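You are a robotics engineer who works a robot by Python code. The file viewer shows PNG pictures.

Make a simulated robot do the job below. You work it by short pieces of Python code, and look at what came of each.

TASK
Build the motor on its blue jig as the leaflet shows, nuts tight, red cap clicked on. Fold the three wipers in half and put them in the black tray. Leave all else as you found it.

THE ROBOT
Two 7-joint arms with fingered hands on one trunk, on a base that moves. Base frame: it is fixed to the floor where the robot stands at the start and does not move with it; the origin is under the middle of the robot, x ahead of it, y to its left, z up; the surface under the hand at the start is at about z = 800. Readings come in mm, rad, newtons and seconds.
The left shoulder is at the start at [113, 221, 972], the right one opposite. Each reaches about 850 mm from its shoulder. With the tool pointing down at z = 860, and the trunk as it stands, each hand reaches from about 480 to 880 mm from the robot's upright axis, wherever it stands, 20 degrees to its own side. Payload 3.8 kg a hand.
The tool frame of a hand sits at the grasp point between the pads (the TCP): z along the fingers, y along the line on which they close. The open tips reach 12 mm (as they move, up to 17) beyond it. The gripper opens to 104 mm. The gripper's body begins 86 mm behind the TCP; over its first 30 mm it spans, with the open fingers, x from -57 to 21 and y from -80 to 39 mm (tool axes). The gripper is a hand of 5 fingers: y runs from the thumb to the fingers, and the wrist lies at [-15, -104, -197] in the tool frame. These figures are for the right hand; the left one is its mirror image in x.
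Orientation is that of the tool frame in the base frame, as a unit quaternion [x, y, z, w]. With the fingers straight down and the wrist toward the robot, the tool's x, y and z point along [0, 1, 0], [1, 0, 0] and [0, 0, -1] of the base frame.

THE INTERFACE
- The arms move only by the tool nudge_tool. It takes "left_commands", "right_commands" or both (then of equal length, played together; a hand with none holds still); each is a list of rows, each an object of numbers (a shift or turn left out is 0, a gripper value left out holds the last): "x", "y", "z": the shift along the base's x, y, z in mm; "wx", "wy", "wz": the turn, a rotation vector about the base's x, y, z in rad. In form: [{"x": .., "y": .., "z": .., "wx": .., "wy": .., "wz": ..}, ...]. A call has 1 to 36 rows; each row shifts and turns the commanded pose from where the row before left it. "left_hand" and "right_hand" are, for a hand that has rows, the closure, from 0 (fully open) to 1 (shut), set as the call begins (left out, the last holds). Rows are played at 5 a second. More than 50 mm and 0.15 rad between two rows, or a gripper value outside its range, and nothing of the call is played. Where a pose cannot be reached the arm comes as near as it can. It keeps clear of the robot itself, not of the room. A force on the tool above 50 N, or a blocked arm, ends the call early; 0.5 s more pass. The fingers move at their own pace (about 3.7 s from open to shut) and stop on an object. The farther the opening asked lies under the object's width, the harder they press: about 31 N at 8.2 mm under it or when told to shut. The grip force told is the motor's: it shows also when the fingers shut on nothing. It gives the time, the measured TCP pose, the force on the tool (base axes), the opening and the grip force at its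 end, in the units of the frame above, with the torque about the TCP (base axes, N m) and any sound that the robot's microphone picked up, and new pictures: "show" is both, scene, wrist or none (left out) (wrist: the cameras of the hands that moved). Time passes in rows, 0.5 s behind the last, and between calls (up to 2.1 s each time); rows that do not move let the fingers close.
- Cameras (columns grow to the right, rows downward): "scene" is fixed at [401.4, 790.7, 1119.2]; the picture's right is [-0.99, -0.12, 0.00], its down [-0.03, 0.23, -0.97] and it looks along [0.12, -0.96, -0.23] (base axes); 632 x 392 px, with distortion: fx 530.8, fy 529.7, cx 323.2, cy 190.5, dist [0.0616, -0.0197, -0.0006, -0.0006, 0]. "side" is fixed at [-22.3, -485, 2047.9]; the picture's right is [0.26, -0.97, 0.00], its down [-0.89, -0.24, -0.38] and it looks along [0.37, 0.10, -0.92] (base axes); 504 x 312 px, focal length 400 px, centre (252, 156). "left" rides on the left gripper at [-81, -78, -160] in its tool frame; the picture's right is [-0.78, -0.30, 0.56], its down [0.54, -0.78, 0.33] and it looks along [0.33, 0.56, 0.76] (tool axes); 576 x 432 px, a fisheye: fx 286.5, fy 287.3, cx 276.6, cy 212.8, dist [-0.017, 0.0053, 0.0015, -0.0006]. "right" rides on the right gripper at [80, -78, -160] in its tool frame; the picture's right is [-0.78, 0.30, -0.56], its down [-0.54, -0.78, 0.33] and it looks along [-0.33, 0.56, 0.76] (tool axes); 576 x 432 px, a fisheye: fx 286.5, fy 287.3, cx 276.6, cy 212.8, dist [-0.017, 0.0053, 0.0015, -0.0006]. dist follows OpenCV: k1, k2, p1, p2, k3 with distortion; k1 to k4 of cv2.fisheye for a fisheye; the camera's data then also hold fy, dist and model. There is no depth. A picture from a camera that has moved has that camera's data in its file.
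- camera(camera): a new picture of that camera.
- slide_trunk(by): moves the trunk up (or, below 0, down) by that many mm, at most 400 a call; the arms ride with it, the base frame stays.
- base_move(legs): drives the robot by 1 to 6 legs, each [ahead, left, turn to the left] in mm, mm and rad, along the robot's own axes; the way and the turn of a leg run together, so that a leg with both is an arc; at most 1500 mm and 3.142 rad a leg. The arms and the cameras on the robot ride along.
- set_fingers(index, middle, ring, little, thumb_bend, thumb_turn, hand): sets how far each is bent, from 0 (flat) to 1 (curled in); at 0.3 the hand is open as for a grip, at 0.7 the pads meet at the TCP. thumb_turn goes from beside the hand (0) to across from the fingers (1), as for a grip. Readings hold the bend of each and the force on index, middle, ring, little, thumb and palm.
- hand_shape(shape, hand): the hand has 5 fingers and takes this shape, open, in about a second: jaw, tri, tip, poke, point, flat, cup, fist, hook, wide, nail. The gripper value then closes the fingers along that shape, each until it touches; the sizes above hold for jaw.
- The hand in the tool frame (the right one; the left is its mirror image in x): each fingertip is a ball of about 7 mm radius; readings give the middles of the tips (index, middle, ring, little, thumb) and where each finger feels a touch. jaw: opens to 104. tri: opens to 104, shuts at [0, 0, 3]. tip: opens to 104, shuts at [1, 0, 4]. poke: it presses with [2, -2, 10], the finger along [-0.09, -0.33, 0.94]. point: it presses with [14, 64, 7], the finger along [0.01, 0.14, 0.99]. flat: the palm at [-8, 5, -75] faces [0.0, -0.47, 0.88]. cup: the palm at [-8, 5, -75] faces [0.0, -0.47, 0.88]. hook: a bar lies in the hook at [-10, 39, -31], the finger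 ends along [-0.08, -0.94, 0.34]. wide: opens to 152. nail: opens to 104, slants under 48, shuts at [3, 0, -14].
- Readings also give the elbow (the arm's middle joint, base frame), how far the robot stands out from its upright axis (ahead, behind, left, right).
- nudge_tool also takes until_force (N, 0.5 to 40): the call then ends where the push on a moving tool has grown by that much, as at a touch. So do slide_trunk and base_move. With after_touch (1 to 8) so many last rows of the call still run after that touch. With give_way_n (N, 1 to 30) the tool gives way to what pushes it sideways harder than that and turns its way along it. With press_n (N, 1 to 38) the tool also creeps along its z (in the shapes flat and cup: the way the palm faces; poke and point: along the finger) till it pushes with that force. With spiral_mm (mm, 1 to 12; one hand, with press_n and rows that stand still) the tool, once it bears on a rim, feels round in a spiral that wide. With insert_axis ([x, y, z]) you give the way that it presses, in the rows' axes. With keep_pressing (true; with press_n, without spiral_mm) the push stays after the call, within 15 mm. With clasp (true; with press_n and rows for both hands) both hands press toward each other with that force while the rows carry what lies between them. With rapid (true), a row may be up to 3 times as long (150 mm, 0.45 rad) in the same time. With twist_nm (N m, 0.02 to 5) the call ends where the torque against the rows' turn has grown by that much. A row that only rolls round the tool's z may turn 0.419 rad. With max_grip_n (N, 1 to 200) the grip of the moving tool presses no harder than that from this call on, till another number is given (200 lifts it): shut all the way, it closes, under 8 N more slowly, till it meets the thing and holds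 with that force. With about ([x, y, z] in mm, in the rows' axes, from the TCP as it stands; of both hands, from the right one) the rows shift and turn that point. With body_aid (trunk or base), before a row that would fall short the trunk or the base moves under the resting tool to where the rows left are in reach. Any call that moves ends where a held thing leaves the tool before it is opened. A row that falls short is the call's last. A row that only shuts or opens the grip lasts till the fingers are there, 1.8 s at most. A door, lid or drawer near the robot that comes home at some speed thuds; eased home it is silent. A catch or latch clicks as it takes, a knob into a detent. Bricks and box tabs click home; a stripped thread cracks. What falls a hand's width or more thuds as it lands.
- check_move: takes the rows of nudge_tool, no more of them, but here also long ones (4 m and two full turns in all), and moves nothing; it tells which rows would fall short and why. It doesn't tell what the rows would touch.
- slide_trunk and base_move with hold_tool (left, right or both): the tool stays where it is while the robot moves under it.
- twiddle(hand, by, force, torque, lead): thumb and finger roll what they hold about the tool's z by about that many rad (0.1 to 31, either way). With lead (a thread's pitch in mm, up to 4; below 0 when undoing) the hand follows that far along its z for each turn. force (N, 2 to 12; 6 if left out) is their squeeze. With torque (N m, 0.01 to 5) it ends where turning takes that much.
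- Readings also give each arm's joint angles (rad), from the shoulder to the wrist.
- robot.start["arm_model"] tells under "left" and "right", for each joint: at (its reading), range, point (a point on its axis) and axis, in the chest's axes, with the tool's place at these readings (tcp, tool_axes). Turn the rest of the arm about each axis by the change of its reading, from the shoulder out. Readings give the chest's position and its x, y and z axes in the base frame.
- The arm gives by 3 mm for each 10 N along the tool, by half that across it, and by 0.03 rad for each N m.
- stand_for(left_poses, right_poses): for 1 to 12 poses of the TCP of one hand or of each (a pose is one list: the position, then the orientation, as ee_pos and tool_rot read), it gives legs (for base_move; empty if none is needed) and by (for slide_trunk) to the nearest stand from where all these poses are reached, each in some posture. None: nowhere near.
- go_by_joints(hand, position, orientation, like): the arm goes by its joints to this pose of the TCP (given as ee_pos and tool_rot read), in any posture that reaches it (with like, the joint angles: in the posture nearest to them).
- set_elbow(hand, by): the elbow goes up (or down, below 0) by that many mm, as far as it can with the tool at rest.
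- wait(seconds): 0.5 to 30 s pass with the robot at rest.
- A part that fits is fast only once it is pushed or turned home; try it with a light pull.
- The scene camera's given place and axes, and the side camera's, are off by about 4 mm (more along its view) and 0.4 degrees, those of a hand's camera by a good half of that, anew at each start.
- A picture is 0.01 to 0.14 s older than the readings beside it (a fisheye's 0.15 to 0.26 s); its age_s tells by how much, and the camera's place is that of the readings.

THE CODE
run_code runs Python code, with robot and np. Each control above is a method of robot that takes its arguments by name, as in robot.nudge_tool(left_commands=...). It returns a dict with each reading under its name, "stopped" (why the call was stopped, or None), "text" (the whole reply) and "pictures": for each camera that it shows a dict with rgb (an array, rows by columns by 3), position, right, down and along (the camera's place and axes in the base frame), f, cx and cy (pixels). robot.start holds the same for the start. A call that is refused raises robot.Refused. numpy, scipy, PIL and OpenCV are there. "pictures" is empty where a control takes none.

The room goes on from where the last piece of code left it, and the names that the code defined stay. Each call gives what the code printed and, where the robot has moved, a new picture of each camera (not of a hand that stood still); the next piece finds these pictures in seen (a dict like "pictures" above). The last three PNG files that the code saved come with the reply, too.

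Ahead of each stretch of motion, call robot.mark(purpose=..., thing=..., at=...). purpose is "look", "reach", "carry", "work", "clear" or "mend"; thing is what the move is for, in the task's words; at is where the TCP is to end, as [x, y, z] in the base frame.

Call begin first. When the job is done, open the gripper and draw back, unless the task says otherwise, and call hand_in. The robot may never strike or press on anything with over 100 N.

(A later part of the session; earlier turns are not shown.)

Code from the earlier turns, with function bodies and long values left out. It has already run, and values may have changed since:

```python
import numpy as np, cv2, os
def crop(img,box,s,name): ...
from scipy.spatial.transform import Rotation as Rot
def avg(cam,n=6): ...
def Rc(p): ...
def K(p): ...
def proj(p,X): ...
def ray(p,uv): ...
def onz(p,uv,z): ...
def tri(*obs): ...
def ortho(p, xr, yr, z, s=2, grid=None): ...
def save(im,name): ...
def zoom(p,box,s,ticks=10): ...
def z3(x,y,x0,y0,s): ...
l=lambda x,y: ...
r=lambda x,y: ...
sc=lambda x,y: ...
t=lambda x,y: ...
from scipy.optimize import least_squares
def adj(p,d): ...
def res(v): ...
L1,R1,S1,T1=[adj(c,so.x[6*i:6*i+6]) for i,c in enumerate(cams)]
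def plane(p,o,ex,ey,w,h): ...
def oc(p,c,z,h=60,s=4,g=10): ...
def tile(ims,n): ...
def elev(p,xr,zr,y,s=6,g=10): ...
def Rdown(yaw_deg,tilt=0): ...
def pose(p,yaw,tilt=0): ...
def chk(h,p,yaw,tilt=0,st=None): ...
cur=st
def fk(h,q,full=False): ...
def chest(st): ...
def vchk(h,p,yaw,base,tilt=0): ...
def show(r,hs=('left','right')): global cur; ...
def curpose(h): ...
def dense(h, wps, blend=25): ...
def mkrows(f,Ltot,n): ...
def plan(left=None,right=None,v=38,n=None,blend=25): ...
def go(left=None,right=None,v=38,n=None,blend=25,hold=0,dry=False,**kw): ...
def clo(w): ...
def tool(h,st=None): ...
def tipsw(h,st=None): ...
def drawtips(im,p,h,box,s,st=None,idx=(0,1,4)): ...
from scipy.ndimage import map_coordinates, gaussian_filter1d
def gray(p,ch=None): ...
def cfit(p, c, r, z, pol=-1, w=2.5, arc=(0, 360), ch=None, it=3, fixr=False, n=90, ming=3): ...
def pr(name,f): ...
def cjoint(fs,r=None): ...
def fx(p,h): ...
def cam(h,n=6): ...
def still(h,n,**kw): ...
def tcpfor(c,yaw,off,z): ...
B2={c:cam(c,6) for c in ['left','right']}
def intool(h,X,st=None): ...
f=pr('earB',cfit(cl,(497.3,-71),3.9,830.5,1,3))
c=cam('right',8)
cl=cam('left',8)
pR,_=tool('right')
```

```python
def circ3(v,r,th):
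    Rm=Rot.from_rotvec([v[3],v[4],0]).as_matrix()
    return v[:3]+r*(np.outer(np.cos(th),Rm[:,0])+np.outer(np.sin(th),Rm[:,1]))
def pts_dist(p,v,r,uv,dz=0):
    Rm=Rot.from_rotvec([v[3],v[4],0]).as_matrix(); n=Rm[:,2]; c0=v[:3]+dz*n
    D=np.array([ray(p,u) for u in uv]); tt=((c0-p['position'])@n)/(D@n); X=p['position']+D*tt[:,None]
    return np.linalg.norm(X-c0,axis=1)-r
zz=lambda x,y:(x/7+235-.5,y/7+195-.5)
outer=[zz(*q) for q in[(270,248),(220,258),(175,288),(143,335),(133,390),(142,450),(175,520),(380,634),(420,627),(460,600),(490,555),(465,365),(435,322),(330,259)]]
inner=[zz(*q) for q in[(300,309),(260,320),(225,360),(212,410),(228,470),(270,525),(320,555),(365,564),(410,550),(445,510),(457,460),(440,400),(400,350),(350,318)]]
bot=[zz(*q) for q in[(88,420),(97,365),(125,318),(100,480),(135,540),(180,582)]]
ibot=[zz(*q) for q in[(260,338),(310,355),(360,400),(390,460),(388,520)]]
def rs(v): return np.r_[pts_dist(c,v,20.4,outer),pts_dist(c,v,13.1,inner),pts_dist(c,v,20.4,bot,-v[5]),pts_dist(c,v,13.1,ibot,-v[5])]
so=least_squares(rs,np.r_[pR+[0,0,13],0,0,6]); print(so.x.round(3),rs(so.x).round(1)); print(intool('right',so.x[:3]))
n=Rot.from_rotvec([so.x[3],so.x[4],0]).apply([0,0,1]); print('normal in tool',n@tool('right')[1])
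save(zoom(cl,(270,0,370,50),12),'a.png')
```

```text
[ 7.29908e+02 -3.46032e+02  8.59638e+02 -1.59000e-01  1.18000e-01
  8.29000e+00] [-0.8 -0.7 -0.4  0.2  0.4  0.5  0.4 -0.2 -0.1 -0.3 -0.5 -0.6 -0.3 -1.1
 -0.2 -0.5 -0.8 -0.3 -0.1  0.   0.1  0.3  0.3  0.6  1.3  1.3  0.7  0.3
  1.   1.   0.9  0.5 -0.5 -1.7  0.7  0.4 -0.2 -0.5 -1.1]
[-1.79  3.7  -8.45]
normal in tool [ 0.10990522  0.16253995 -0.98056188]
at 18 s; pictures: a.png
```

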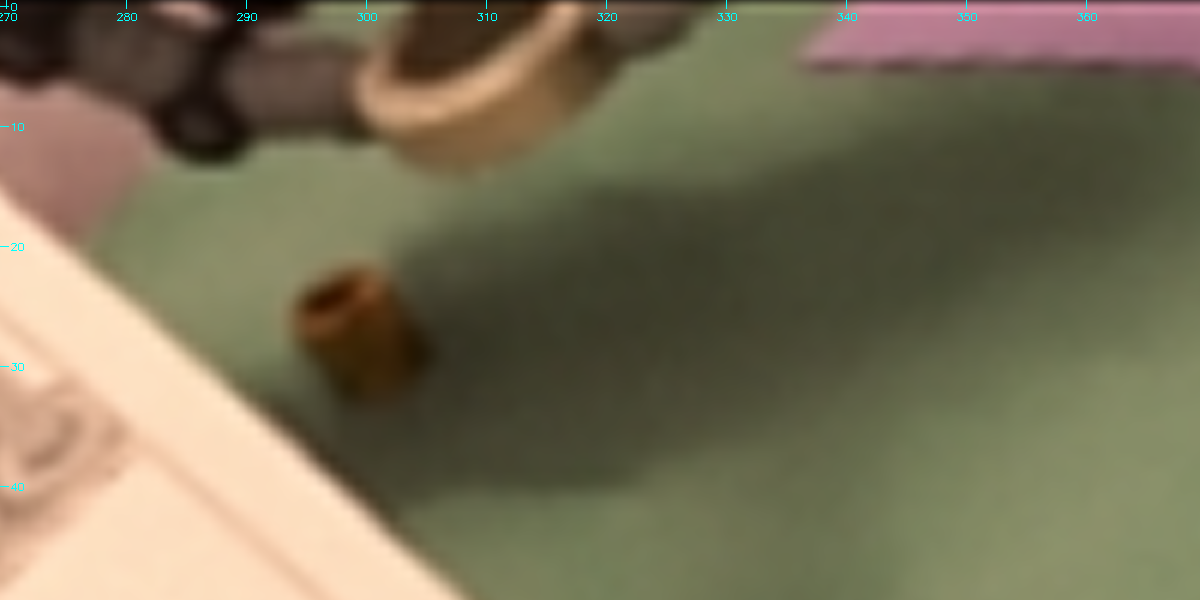

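```python
robot.mark(purpose='carry',thing='lower bell and ring of the motor',at=[348,-82,881])
show(robot.base_move(legs=[[-170,-50,0]]))
print(cur['robot x, y, heading'],cur['chest position'],cur['left_elbow'],cur['right_elbow'])
C1={c:cam(c,6) for c in['left','right','scene']}
```

```text
t 20.2 stopped: None
left [349.2 -85.2 880.5] yaw -28.7 z [ 0.    -0.004 -1.   ] F [0.1, 0.1, -0.6] M [-0.02, 0.03, -0.01] w 68.4 g 7.9 [6.9, 5.1, 0.2, 0.1, 11.9, 0.0]
right [ 555.4 -398.9  850.3] yaw 19.7 z [ 0.001  0.002 -1.   ] F [-0.1, 0.1, -0.2] M [-0.01, -0.03, -0.01] w 30.0 g 5.0 [4.1, 0.0, 0.0, 0.1, 4.0, 0.1]
  | left_touch: [[-4.9, 37.7, 3.3], [10.0, 38.1, 3.3], -, -, [0.2, -36.0, 3.2]]
  | right_touch: [[0.8, 16.3, -13.1], -, -, -, [2.5, -17.1, -15.1]]
[-168.6, -51.4, -0.003] [-93.2, -52.1, 985.9] [192.9, 300.1, 1054.9] [134.0, -466.1, 1082.0]
at 20 s; pictures: scene, right, left, side
```

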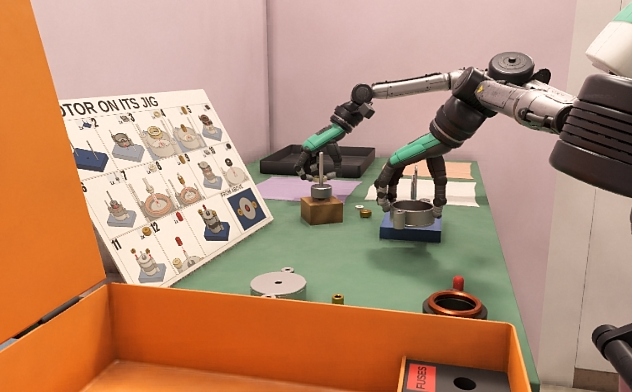

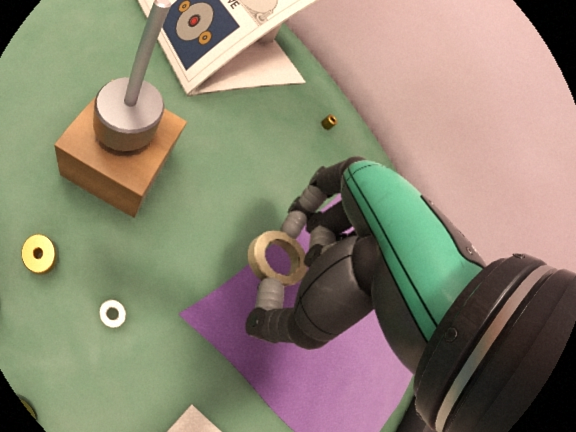

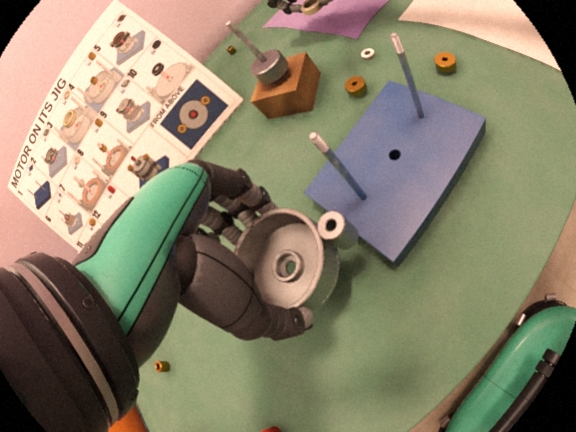

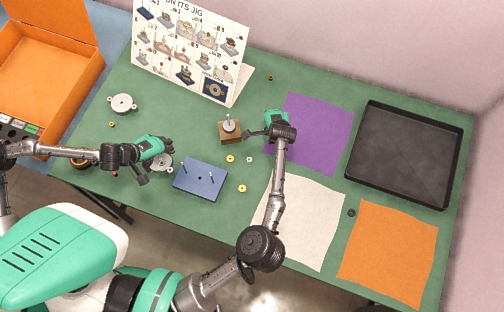

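```python
cl=C1['left']
f=pr('hole',cfit(cl,onz(cl,(394.5,154.5),827),5.5,827,1,3))
save(tile([zoom(cl,(300,120,380,210),9),zoom(cl,(370,20,450,130),9)],2),'a.png')
pL,RL=tool('left')
fb=pr('bell',cfit(cl,pL+RL@[1.3,1.3,0],37.3,pL[2]+5,-1,3)); print(intool('left',fb['c']))
fe=pr('ear',cfit(cl,pL+RL@[-45.2,1.8,0],3.8,pL[2]+5,1,3)); print(intool('left',fe['c']))
fe=pr('ear',cfit(cl,pL+RL@[-45.2,1.8,0],9.2,pL[2]+5,-1,2)); print(intool('left',fe['c']))
save(tile([oc(cl,pL+RL@[-10,0,0],pL[2]+5,55,8),zoom(C1['scene'],(370,140,460,250),8)],2),'b.png')
```

```text
hole (array([ 344.69, -208.09,  827.  ]), 'r 5.14 rms 0.08 n 90')
bell (array([351.6 , -83.64, 885.5 ]), 'r 37.45 rms 0.21 n 41')
[ 2.5   1.37 -5.01]
ear (array([ 329.02, -124.7 ,  885.5 ]), 'r 3.82 rms 0.14 n 77')
[-44.36   1.25  -4.83]
ear (array([ 329.17, -124.68,  885.5 ]), 'r 8.94 rms 0.13 n 88')
[-44.27   1.37  -4.83]
at 20 s; pictures: a.png, b.png
```

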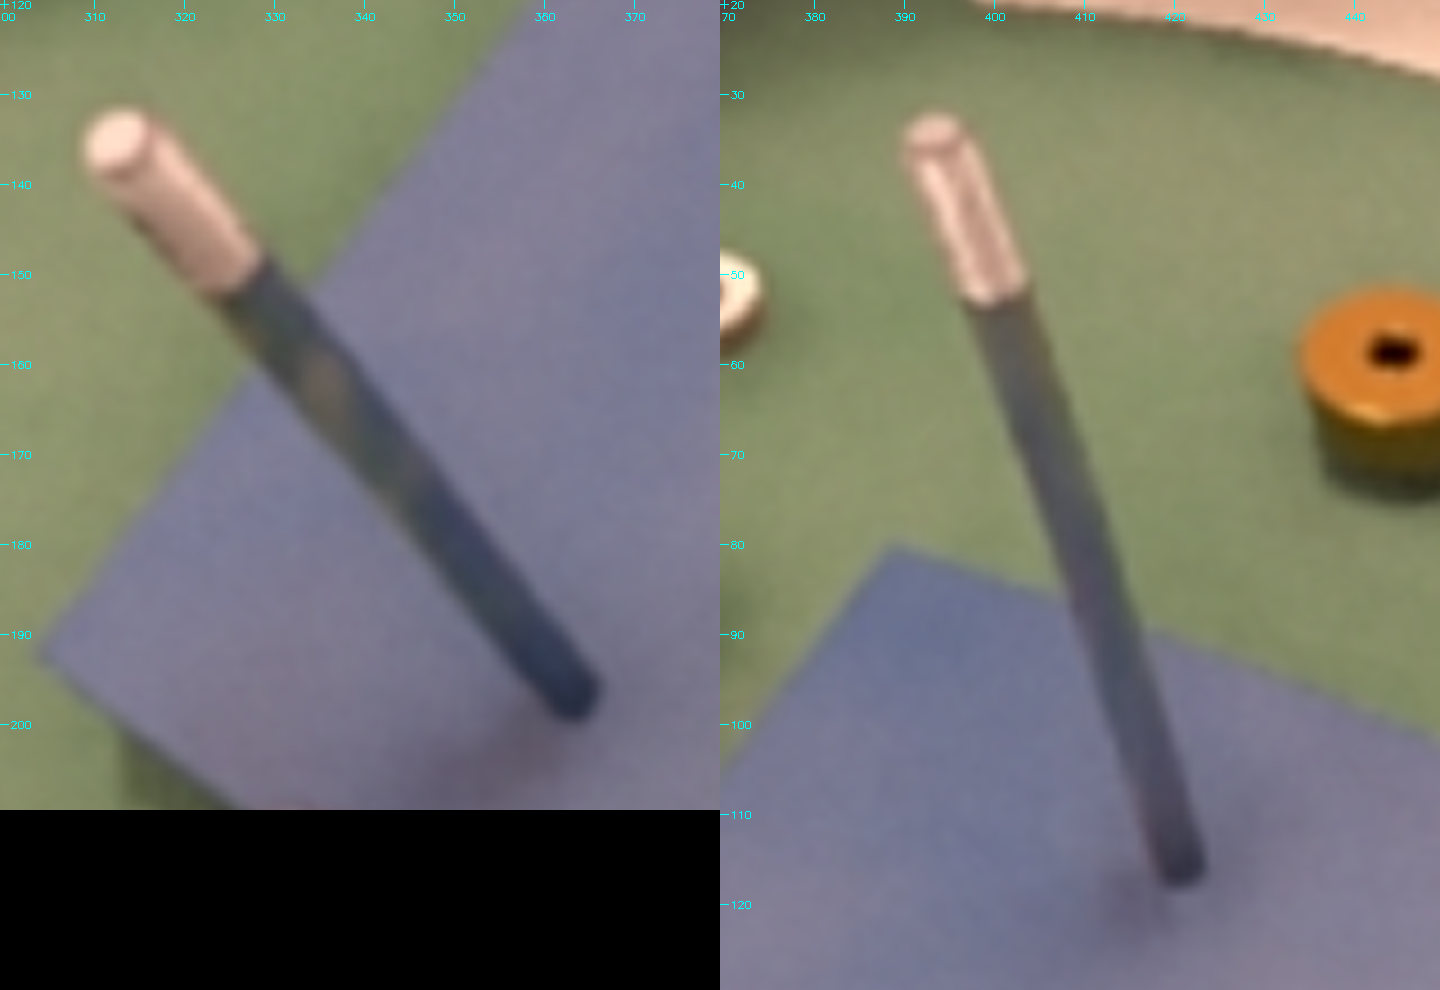

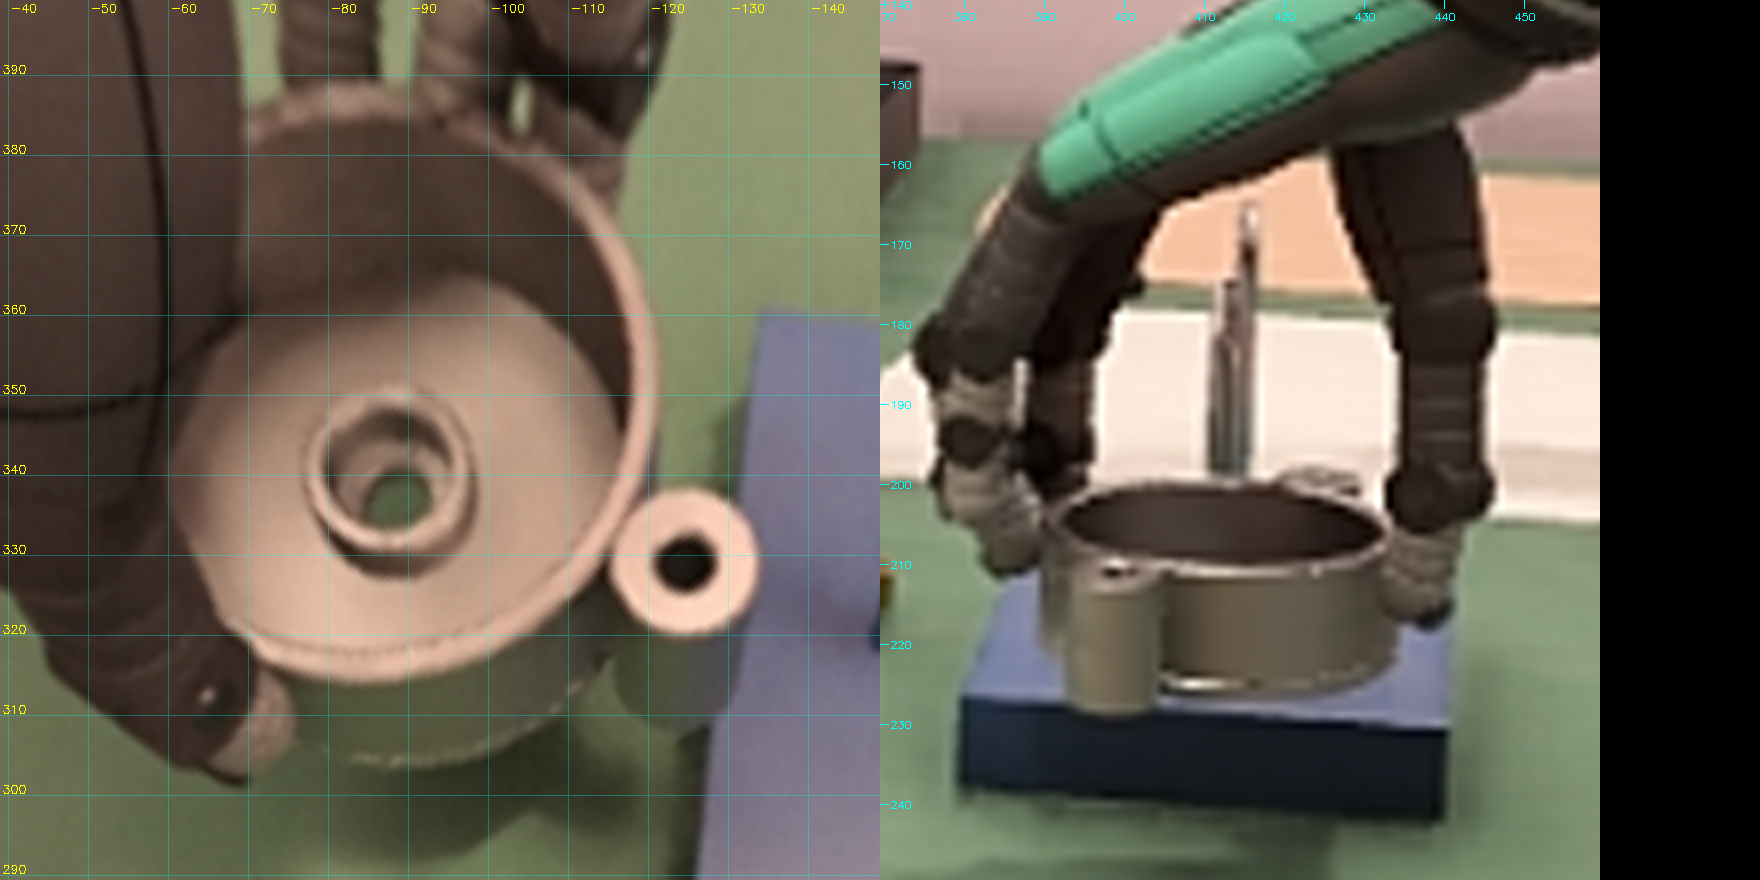

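```python
def pair(p,ua,ub,D=94.):
    from scipy.optimize import brentq
    z=brentq(lambda z:np.linalg.norm(onz(p,ua,z)-onz(p,ub,z))-D,700,p['position'][2]-40)
    a,b=onz(p,ua,z),onz(p,ub,z); d=a-b
    return a.round(2),b.round(2),((a+b)/2).round(2),round(float(np.degrees(np.arctan2(-d[0],d[1]))),2)
print(pair(cl,(312.7,135.2),(393.2,34.5))); print(pair(cl,(362.8,196.3),(420.7,115.5)))
def tcam(p):
    # the same picture with its camera given in a frame that rides with the tool (x=tool y, y=tool x, z up)
    tp,Rm=p['tool']; M=np.array([[0,1,0],[1,0,0],[0,0,-1.]])@Rm.T; q=dict(p)
    q['position']=M@(p['position']-tp)
    for k in('right','down','along'): q[k]=M@p[k]
    return q
for p in (B2['left'],cl):
    q=tcam(p); print('--')
    pr('rim',cfit(q,(1,2),37.3,5,-1,2.5,arc=(170,380),fixr=True)); pr('ear',cfit(q,(1,-44.5),9,5,-1,2.5)); pr('earhole',cfit(q,(1,-44.5),3.8,5,1,2))
    pr('boss',cfit(q,(1,2),8,-10,1,2)); pr('earbot',cfit(q,(1,-44.5),9,-21,1,2.5,arc=(120,260),fixr=True,ming=1))
save(tile([oc(tcam(B2['left']),(0,-15),-21,45,8),oc(tcam(cl),(0,-15),-21,45,8)],2),'a.png')
```

```text
(array([ 351.68, -162.85,  918.22]), array([ 341.05, -256.25,  918.22]), array([ 346.37, -209.55,  918.22]), -6.49)
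(array([ 351.76, -162.6 ,  824.86]), array([ 340.68, -255.94,  824.86]), array([ 346.22, -209.27,  824.86]), -6.77)
--
rim (array([0.6 , 1.82, 5.  ]), 'r 37.30 rms 0.20 n 59')
ear (array([  0.33, -44.89,   5.  ]), 'r 9.02 rms 0.18 n 83')
earhole (array([  0.38, -44.91,   5.  ]), 'r 3.89 rms 0.19 n 90')
boss (array([ -0.29,   0.99, -10.  ]), 'r 8.70 rms 0.18 n 66')
earbot (array([ -0.55, -45.1 , -21.  ]), 'r 9.00 rms 0.15 n 76')
--
rim (array([1.42, 2.38, 5.  ]), 'r 37.30 rms 0.18 n 58')
ear (array([  1.28, -44.31,   5.  ]), 'r 8.92 rms 0.14 n 89')
earhole (array([  1.16, -44.41,   5.  ]), 'r 3.81 rms 0.14 n 77')
boss (array([  0.78,   1.48, -10.  ]), 'r 8.57 rms 0.16 n 61')
earbot (array([  0.53, -44.34, -21.  ]), 'r 9.00 rms 0.15 n 66')
at 20 s; pictures: a.png
```

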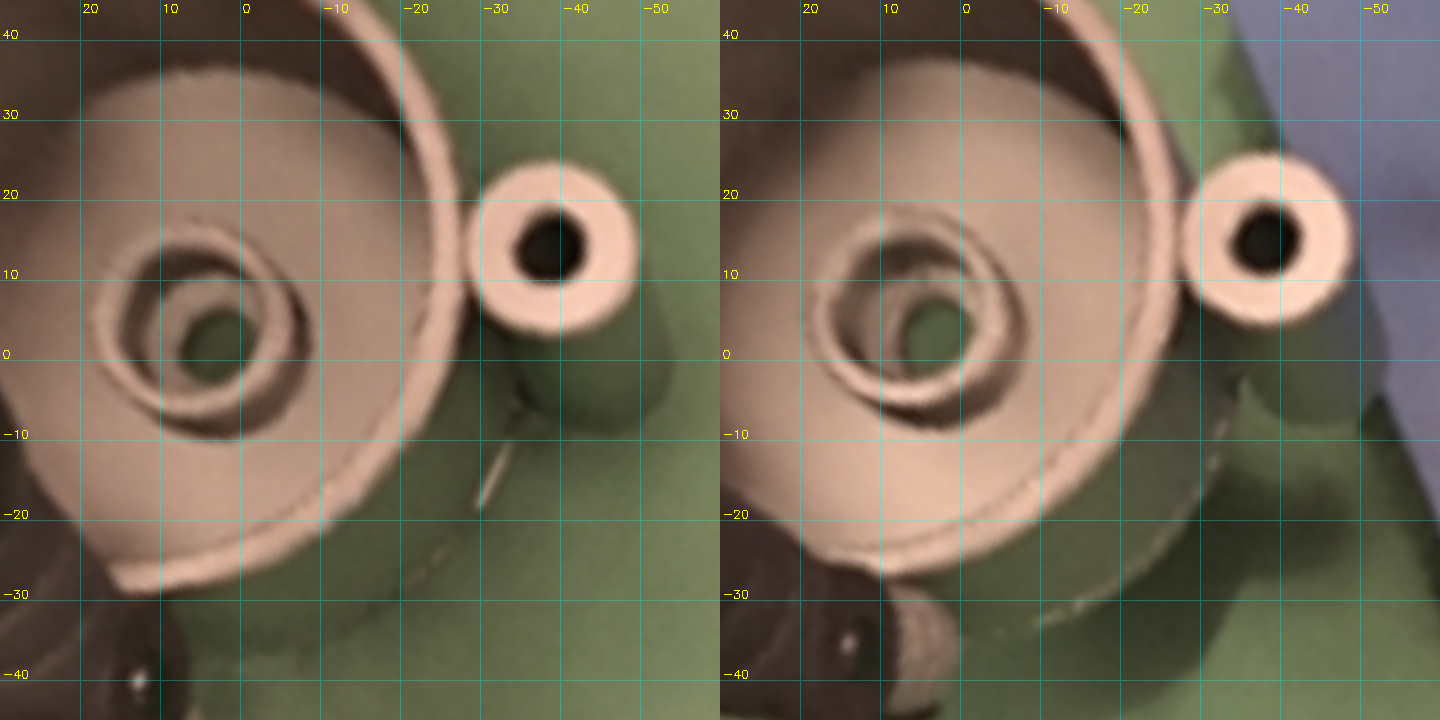

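```python
JL=np.array([346.3,-209.4]); JY=-6.6
p=tcpfor(JL,JY,(2.9,1.85),951)
robot.mark(purpose='carry',thing='lower bell of the motor',at=p.tolist())
go(left=[((349,-100,965),-22),((p[0],p[1]+10,968),JY),(p,None)],right=[((440,-420,905),45)],v=30,blend=20)
C2={c:cam(c,6) for c in['left','right','scene']}
save(tile([zoom(C2['left'],(230,170,430,400),4),zoom(C2['scene'],(370,120,460,250),7)],2),'a.png')
```

```text
t 22.6 stopped: None
left [ 343.6 -212.4  951.4] yaw -6.8 z [ 0.     0.003 -1.   ] F [-0.2, -0.1, -0.8] M [0.01, -0.02, 0.02] w 68.4 g 1.8 [1.2, 1.2, 0.0, 0.0, 2.2, 0.1]
right [ 439.8 -419.9  905.8] yaw 45.2 z [ 0.002 -0.001 -1.   ] F [0.2, 0.2, -0.1] M [-0.03, 0.02, -0.01] w 29.2 g 5.1 [4.2, 0.0, 0.0, 0.0, 4.2, 0.1]
  | left_touch: [[-3.5, 37.3, 3.7], [10.8, 37.1, 3.9], -, -, [1.2, -37.8, 2.9]]
  | right_touch: [[1.2, 16.7, -12.2], -, -, -, [3.0, -17.0, -14.5]]
  | left joints allow a turn about the tool's z of: [2.269, -0.698]
  | right joints allow a turn about the tool's z of: [2.793, -1.222]
at 23 s; pictures: scene, right, left, side, a.png
```

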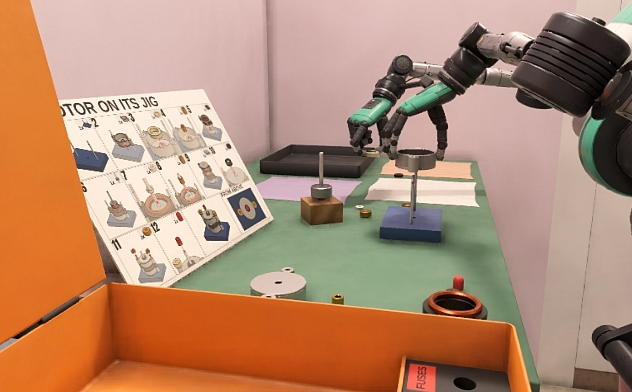

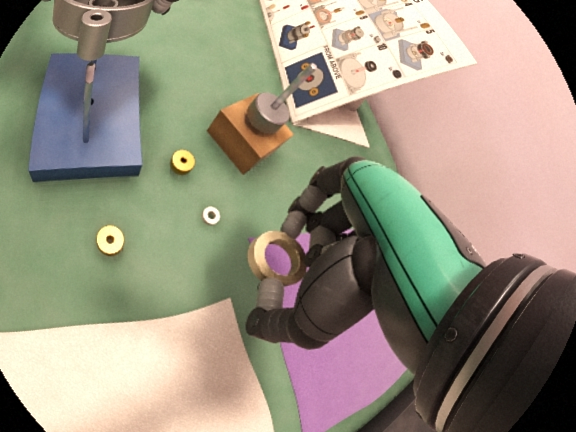

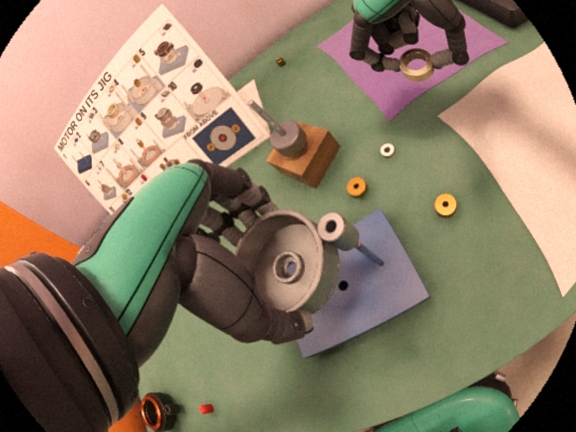

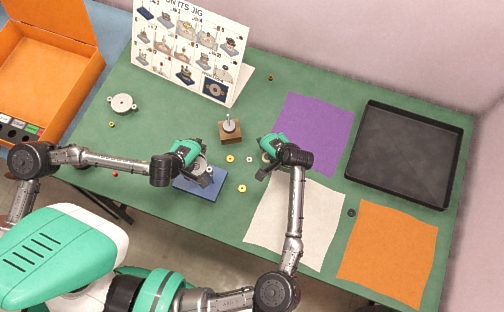

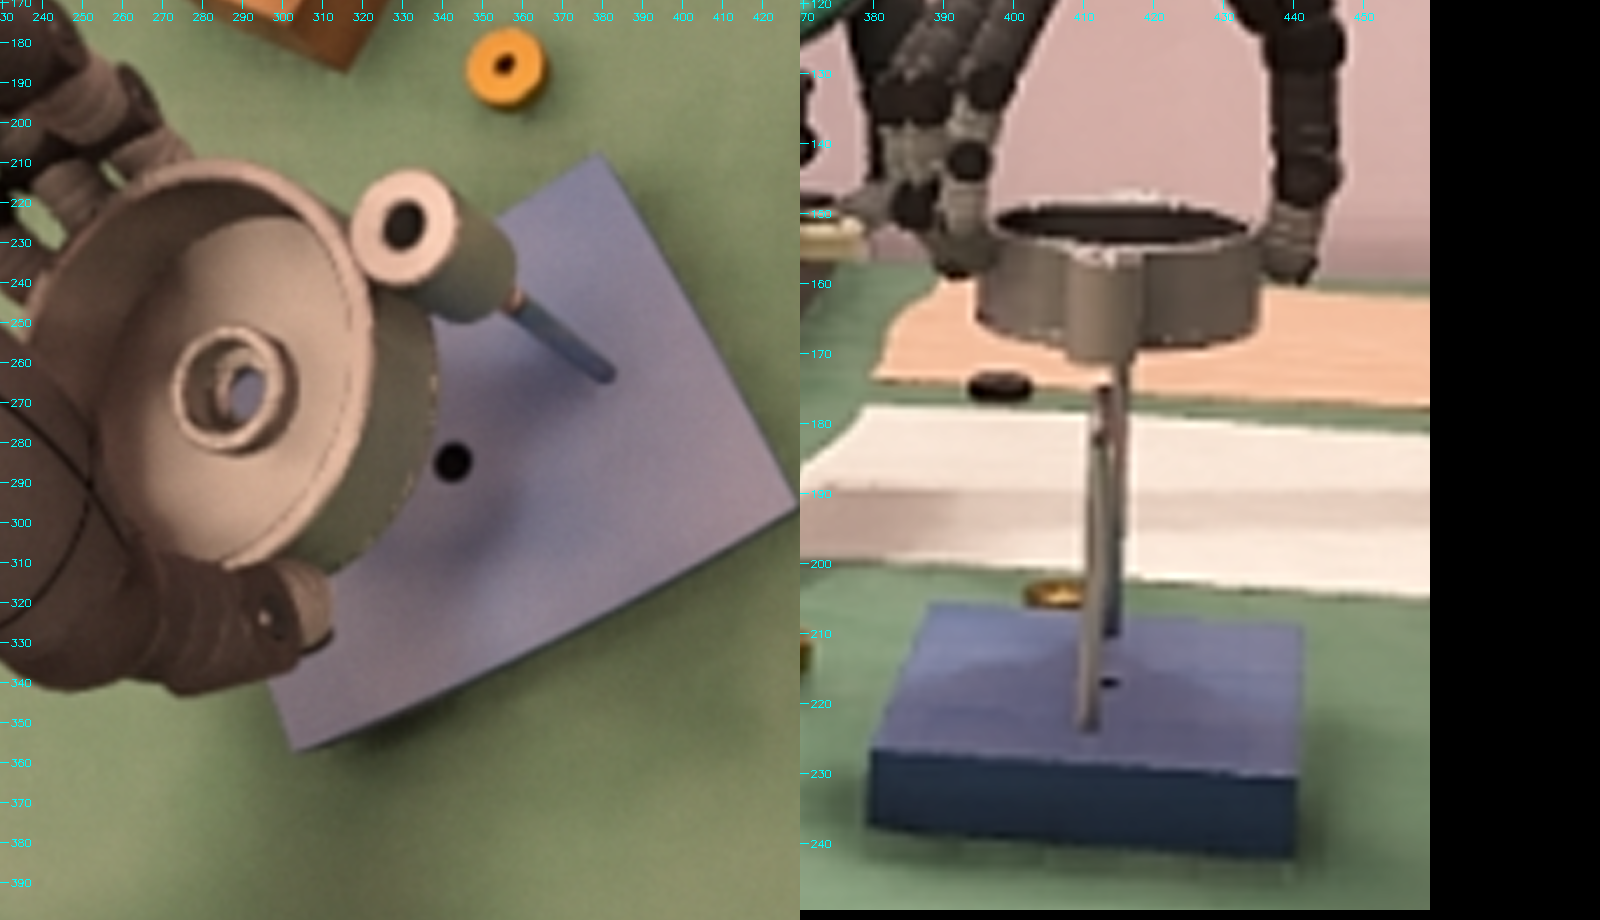

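```python
still('left',3,left_hand=clo(62),max_grip_n=14)
print(cur['left_fingertips'])
C2={c:cam(c,8) for c in['left','right','scene']}
cl=C2['left']; q=tcam(cl)
pr('rim',cfit(q,(1,2),37.3,3,-1,3,arc=(170,380))); pr('ear',cfit(q,(1,-44.5),9,3,-1,3)); pr('earhole',cfit(q,(1,-44.5),3.8,3,1,2))
pr('boss',cfit(q,(1,2),8.5,-13,1,2)); pr('earbot',cfit(q,(1,-44.5),9,-24,1,2.5,arc=(120,260),fixr=True,ming=1,ch=(0,0,1)))
pr('hole',cfit(cl,JL,5.2,825,1,3))
save(tile([zoom(cl,(260,195,400,320),6),zoom(C2['right'],(50,0,160,150),6)],2),'a.png')
```

```text
t 23.6 stopped: None
left [ 343.8 -212.2  951.6] yaw -6.8 z [ 0.  0. -1.] F [-0.2, -0.2, -0.8] M [0.02, -0.01, 0.02] w 67.4 g 14.5 [7.3, 5.0, 0.2, 0.1, 12.6, 0.1]
  | left_mean force: [-0.07, -0.05, -0.76]
  | left_touch: [[-5.3, 37.6, 4.3], [9.6, 37.0, 3.6], -, -, [-0.9, -35.6, 3.1]]
  | right_mean force: [0.21, 0.26, 0.01]
  | right_touch: [[0.9, 16.0, -13.2], -, -, -, [2.2, -16.8, -15.2]]
  | left joints allow a turn about the tool's z of: [2.269, -0.698]
[[-6.5, 41.8, 4.1], [11.2, 42.2, 4.0], [26.9, 37.5, -0.2], [42.2, 39.6, -12.3], [-0.1, -42.5, 3.1]]
rim (array([2.62, 3.31, 3.  ]), 'r 37.28 rms 0.23 n 58')
ear (array([  2.42, -43.28,   3.  ]), 'r 9.02 rms 0.12 n 82')
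earhole (array([  2.37, -43.55,   3.  ]), 'r 3.95 rms 0.14 n 74')
boss (array([  2.33,   2.93, -13.  ]), 'r 8.96 rms 0.18 n 65')
earbot (array([  1.82, -43.72, -24.  ]), 'r 9.00 rms 0.15 n 75')
hole (array([ 346.41, -207.91,  825.  ]), 'r 5.31 rms 0.11 n 90')
at 24 s; pictures: scene, side, a.png
```

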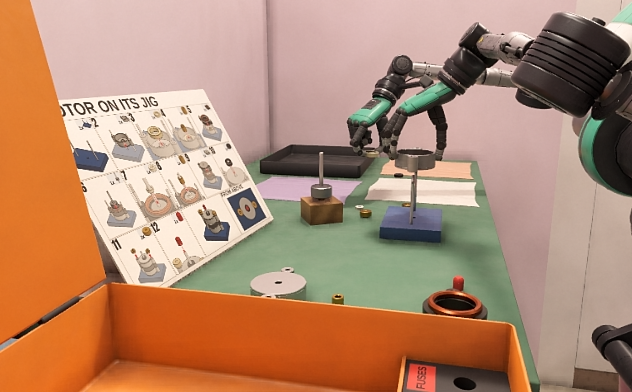

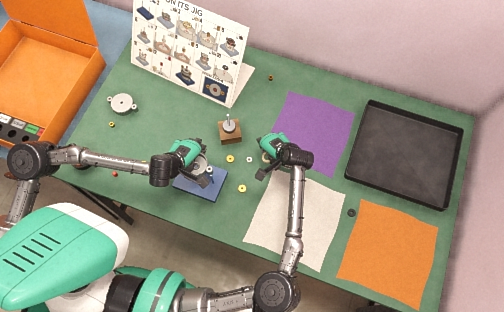

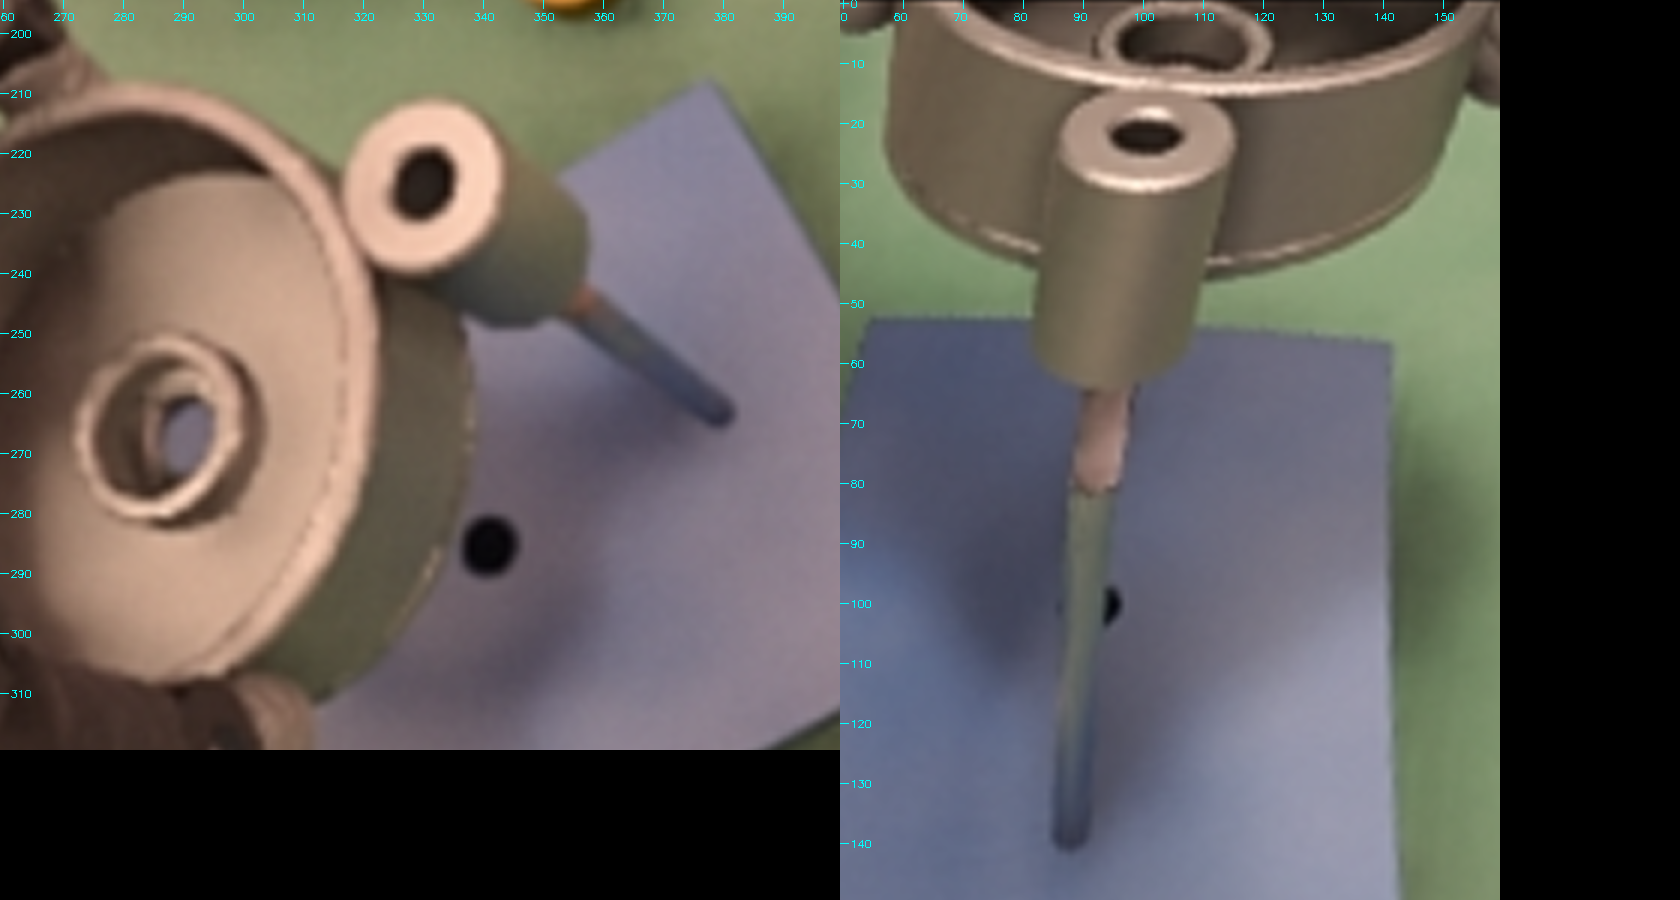

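```python
def vview(p,X0,zr,hw=16,s=8,g=2,ret=False):
    X0=np.array(X0[:2],float); d=X0-p['position'][:2]; d/=np.linalg.norm(d); e=np.array([d[1],-d[0]])  # e: to the picture's right
    us=-hw+(np.arange(int(2*hw*s))+.5)/s; zs=zr[1]-(np.arange(int((zr[1]-zr[0])*s))+.5)/s
    U,Z=np.meshgrid(us,zs); uv=proj(p,np.c_[X0+U.ravel()[:,None]*e,Z.ravel()]).astype(np.float32)
    im=cv2.remap(p['rgb'],uv[:,0].reshape(U.shape),uv[:,1].reshape(U.shape),cv2.INTER_CUBIC)
    if ret: return im,us,zs,e
    ov=im.copy(); cv2.line(ov,(int(hw*s),0),(int(hw*s),im.shape[0]),(255,0,0),1); im=cv2.addWeighted(im,.6,ov,.4,0)
    for z in np.arange(np.ceil(zr[0]/10)*10,zr[1],10):
        rr=int((zr[1]-z)*s); cv2.line(im,(0,rr),(10,rr),(0,255,255),1); cv2.putText(im,str(int(z)),(12,rr+4),0,.4,(255,255,0),1)
    return im
def vmid(p,X0,zr,r,w=2.0,hw=None,c0=0):
    im,us,zs,e=vview(p,X0,zr,hw or r+w+abs(c0)+2,10,ret=True); v=im.astype(float).mean(0)
    g=gaussian_filter1d(np.linalg.norm(np.gradient(gaussian_filter1d(v,2,axis=0),axis=0),axis=1),1); out=[]
    for sg in(-1,1):
        m=np.where(abs(us-c0-sg*r)<w)[0]; i=m[g[m].argmax()]; k=np.arange(max(i-6,0),min(i+7,len(us))); wt=np.maximum(g[k]-0.5*g[i],0); out.append((us[k]*wt).sum()/wt.sum())
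    return round((out[0]+out[1])/2,2),round((out[1]-out[0])/2,2),e.round(2)
ux=np.array([-np.sin(np.radians(JY)),np.cos(np.radians(JY))])
cr,cs=C2['right'],C2['scene']; cs=adj(cs,so_S) if 'so_S' in globals() else dict(S1,rgb=cs['rgb'])
sRr=onz(cr,(87.7,139.3),828); print(sRr)
sRl=onz(cl,(379.4,263.0),825); print(sRl,JL-47*ux)
ims=[vview(cl,sRl,(820,975),16,6),vview(cr,sRr,(820,975),16,6),vview(cs,(352.7,-165.3),(820,975),16,6)]
save(tile(ims,3),'a.png')
for zr in((835,860),(865,890),(895,905)): print(zr,vmid(cl,sRl,zr,2.8),vmid(cr,sRr,zr,2.8))
print(vmid(cl,sRl,(930,945),9),vmid(cr,sRr,(932,945),9),vmid(cs,(352.7,-165.3),(932,945),9))
pL,RL=tool('left'); print('ear',pL+RL@[-43.4,2.4,0],'centre',pL+RL@[3.3,2.6,0])
```

```text
[ 343.43622833 -266.88198507  828.        ]
[ 341.39813594 -254.91815397  825.        ] [ 340.89795393 -256.08851998]
(835, 860) (np.float64(-0.21), np.float64(2.87), array([ 0.31, -0.95])) (np.float64(0.22), np.float64(3.05), array([ 1. , -0.1]))
(865, 890) (np.float64(-0.02), np.float64(2.96), array([ 0.31, -0.95])) (np.float64(1.26), np.float64(3.32), array([ 1. , -0.1]))
(895, 905) (np.float64(0.08), np.float64(2.99), array([ 0.31, -0.95])) (np.float64(-0.3), np.float64(3.06), array([ 1. , -0.1]))
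(np.float64(0.38), np.float64(7.62), array([ 0.31, -0.95])) (np.float64(-1.33), np.float64(9.17), array([ 1. , -0.1])) (np.float64(-1.16), np.float64(8.61), array([-1.  ,  0.05]))
ear [ 341.03754338 -255.57843743  951.6       ] centre [ 346.77291164 -209.23153299  951.6       ]
at 24 s; pictures: a.png
```

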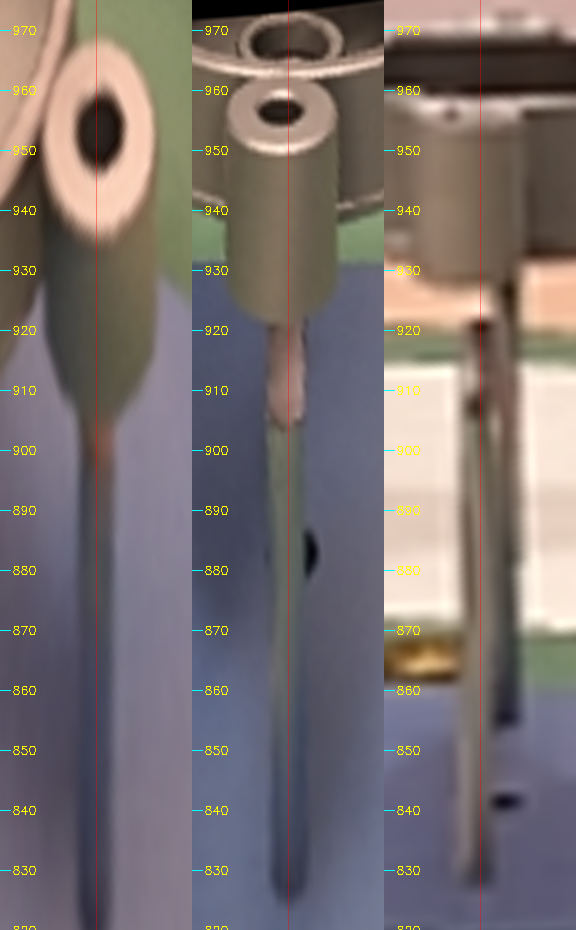

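```python
robot.mark(purpose='carry',thing='lower bell of the motor',at=[343.6,-211.5,849])
rows=[dict(x=-0.1,y=0.3,z=-1.5,wz=0.011),dict(x=-0.1,y=0.3,z=-1.5,wz=0.011),dict(z=-2),dict(z=-3),dict(z=-3),dict(z=-4)]+[dict(z=-5)]*18
show(robot.nudge_tool(left_commands=rows,until_force=4),['left'])
```

```text
t 29.2 stopped: stopped in row 24 (left hand): the force on the tool changed by as much as was asked; the commanded pose now lies on the row's line, as far along as the tool got
left [ 343.4 -212.   850.4] yaw -5.4 z [-0.003  0.    -1.   ] F [0.2, 0.1, -0.3] M [-0.01, 0.01, 0.0] w 68.0 g 14.1 [7.3, 5.2, 0.4, 0.0, 12.6, 0.0]
  | left_touch: [[-5.0, 38.1, 3.5], [10.2, 37.5, 4.4], [24.6, 31.6, -0.3], -, [1.5, -36.1, 1.9]]
  | right_touch: [[0.9, 16.6, -13.6], -, -, -, [2.6, -15.9, -14.7]]
  | left joints allow a turn about the tool's z of: [2.618, -1.047]
  | stopped in row 24 (left hand): the force on the tool changed by as much as was asked; the commanded pose now lies on the row's line, as far along as the tool got
at 29 s; pictures: scene, left, side
```

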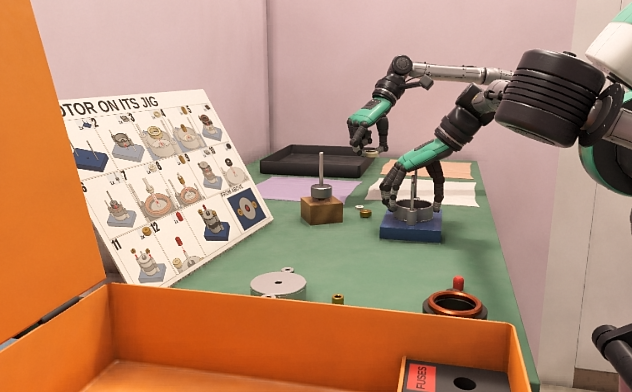

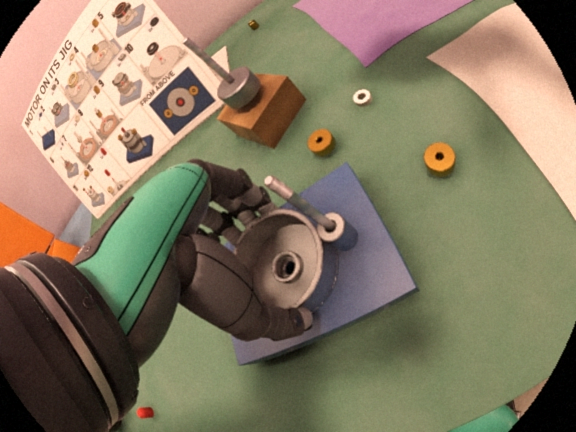

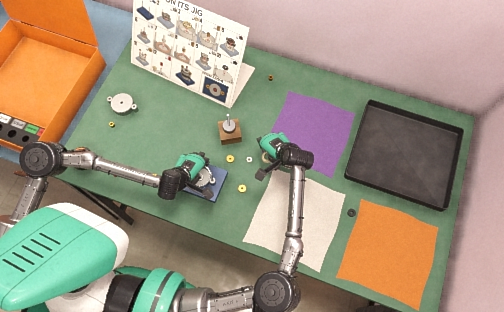

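```python
D1=cam('left',6)
pr('rim',cfit(D1,JL,37.3,852.5,-1,3,arc=(170,380))); pr('boss',cfit(D1,JL,8.6,837,1,2))
def plan2(left=None,right=None,v=38,blend=25,dl=0,dr=0,nl=None,nr=None):
    c={}
    for h,w,d,n in(('left',left,dl,nl),('right',right,dr,nr)):
        if w: c[h+'_commands']=[{'x':0}]*d+plan(**{h:w},v=v,blend=blend,n=n)[h+'_commands']
    N=max(len(x) for x in c.values())
    for k in c: c[k]=c[k]+[{'x':0}]*(N-len(c[k]))
    return c
def run(c,dry=False,**kw):
    tx=robot.check_move(**c)['text']
    if dry or 'fall short' in tx:
        print('CHECK',len(list(c.values())[0]),tx)
        if not dry: raise RuntimeError('out of reach')
        return
    return show(robot.nudge_tool(**c,**kw),[k.split('_')[0] for k in c])
cr=cam('right',6); 
f=pr('rim R',cfit(cr,(348,-218),37.3,855,-1,5))
save(oc(cr,(348,-220),855,70,6),'a.png')
print(pair(cr,*[(u) for u in [(93.7,62),(93.7,62.1)]]) if False else '')
save(zoom(cr,(40,0,160,150),6),'b.png')
```

```text
rim (array([ 346.81, -208.88,  852.5 ]), 'r 37.15 rms 0.23 n 55')
boss (array([ 346.23, -208.47,  837.  ]), 'r 8.89 rms 0.19 n 76')
rim R (array([ 348.6 , -219.27,  855.  ]), 'r 37.52 rms 0.18 n 62')
at 29 s; pictures: a.png, b.png
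```

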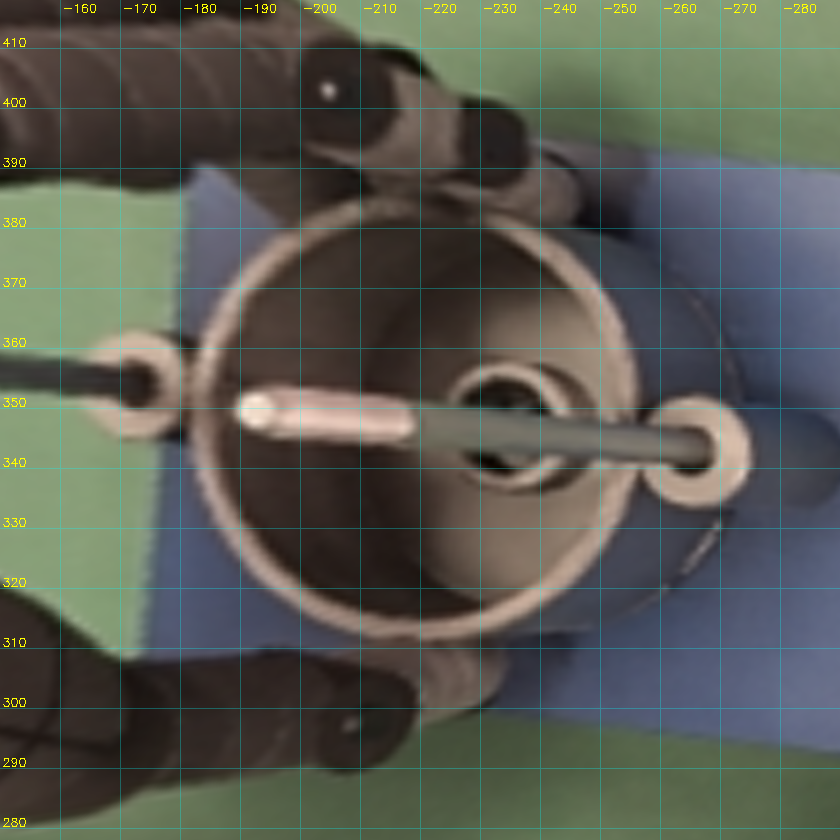

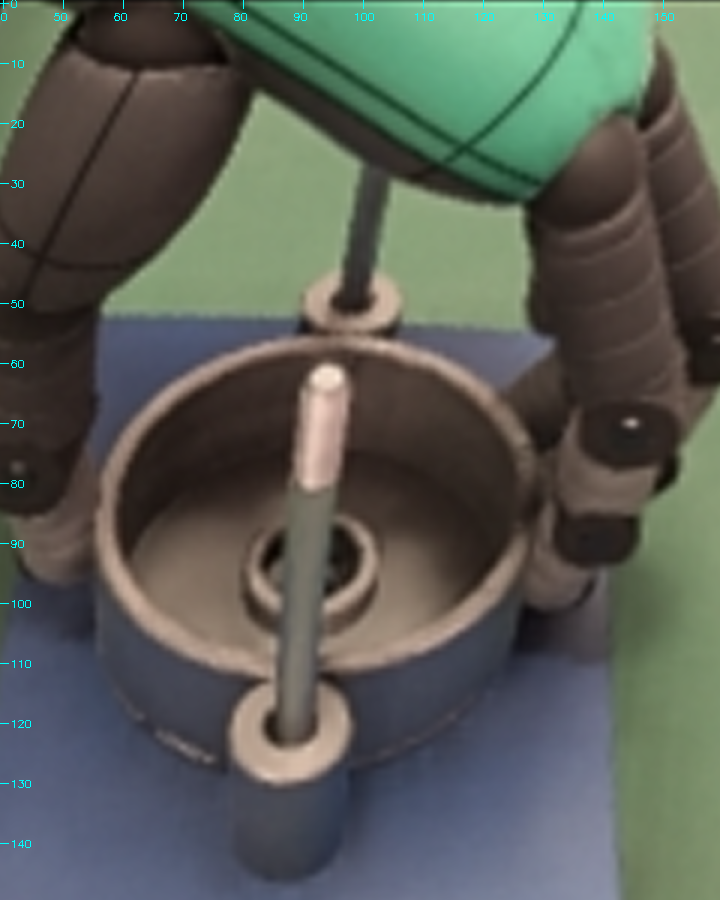

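```python
JR=np.array([348.6,-219.0])
robot.mark(purpose='clear',thing='lower bell of the motor',at=[459.5,145.5,872])
p0,_=tool('left')
c=plan2(left=[((p0[0],p0[1],955),None),((430,80,950),-50),((459.5,145.5,900),-60),((459.5,145.5,868),-60)],dl=3,
        right=[((400,-330,950),45),((JR[0],JR[1],950),45),((JR[0],JR[1],880),45)],dr=12,v=36,nr=16)
run(c,dry=True)
```

```text
CHECK 28 every row is in reach
left fingertips at the last pose, as now bent (base frame): [[475.0, 106.0, 864.0], [490.0, 115.0, 864.0], [501.0, 127.0, 868.0], [515.0, 133.0, 880.0], [439.0, 181.0, 865.0]]
right fingertips at the last pose, as now bent (base frame): [[362.0, -202.0, 894.0], [353.0, -227.0, 937.0], [363.0, -239.0, 944.0], [370.0, -249.0, 949.0], [331.0, -233.0, 896.0]]
at 29 s; pictures: scene, side
```

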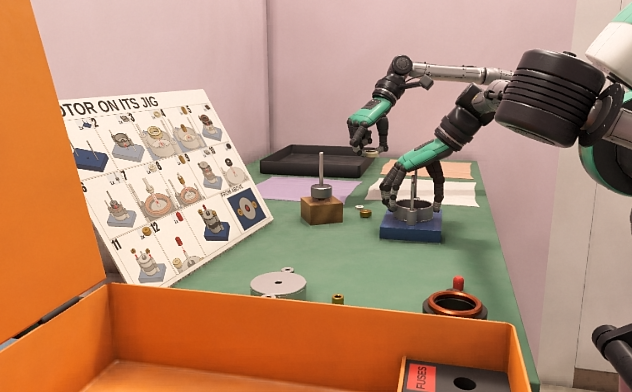

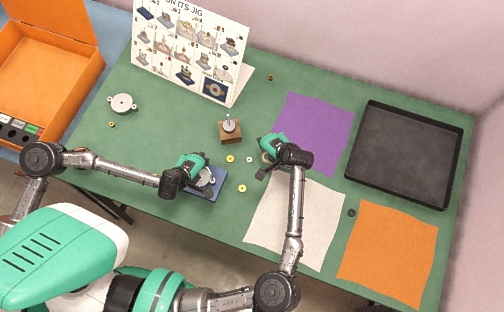

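```python
run(c,left_hand=clo(92))
E1={k:cam(k,8) for k in['left','right','scene']}
cr=E1['right']; pR,RR=tool('right')
save(tile([zoom(cr,(190,190,350,350),5),oc(cr,JR,856,50,8)],2),'a.png')
```

```text
t 36.6 stopped: None
left [459.8 145.9 867.8] yaw -60.1 z [ 0.    -0.008 -1.   ] F [0.0, 0.2, 0.0] M [-0.03, -0.01, 0.01] w 92.3 g 0.0 [0.0, 0.0, 0.1, 0.0, 0.0, 0.0]
right [ 348.5 -218.4  880.6] yaw 45.2 z [ 0.005  0.002 -1.   ] F [-0.2, 0.0, 0.2] M [-0.01, -0.02, -0.02] w 28.9 g 5.8 [4.1, 0.0, 0.0, 0.0, 4.1, 0.0]
  | right_touch: [[2.4, 16.5, -13.2], -, -, -, [3.4, -17.1, -13.9]]
  | left joints allow a turn about the tool's z of: [1.222, -3.316]
  | right joints allow a turn about the tool's z of: [2.094, -2.094]
at 37 s; pictures: scene, right, left, side, a.png
```

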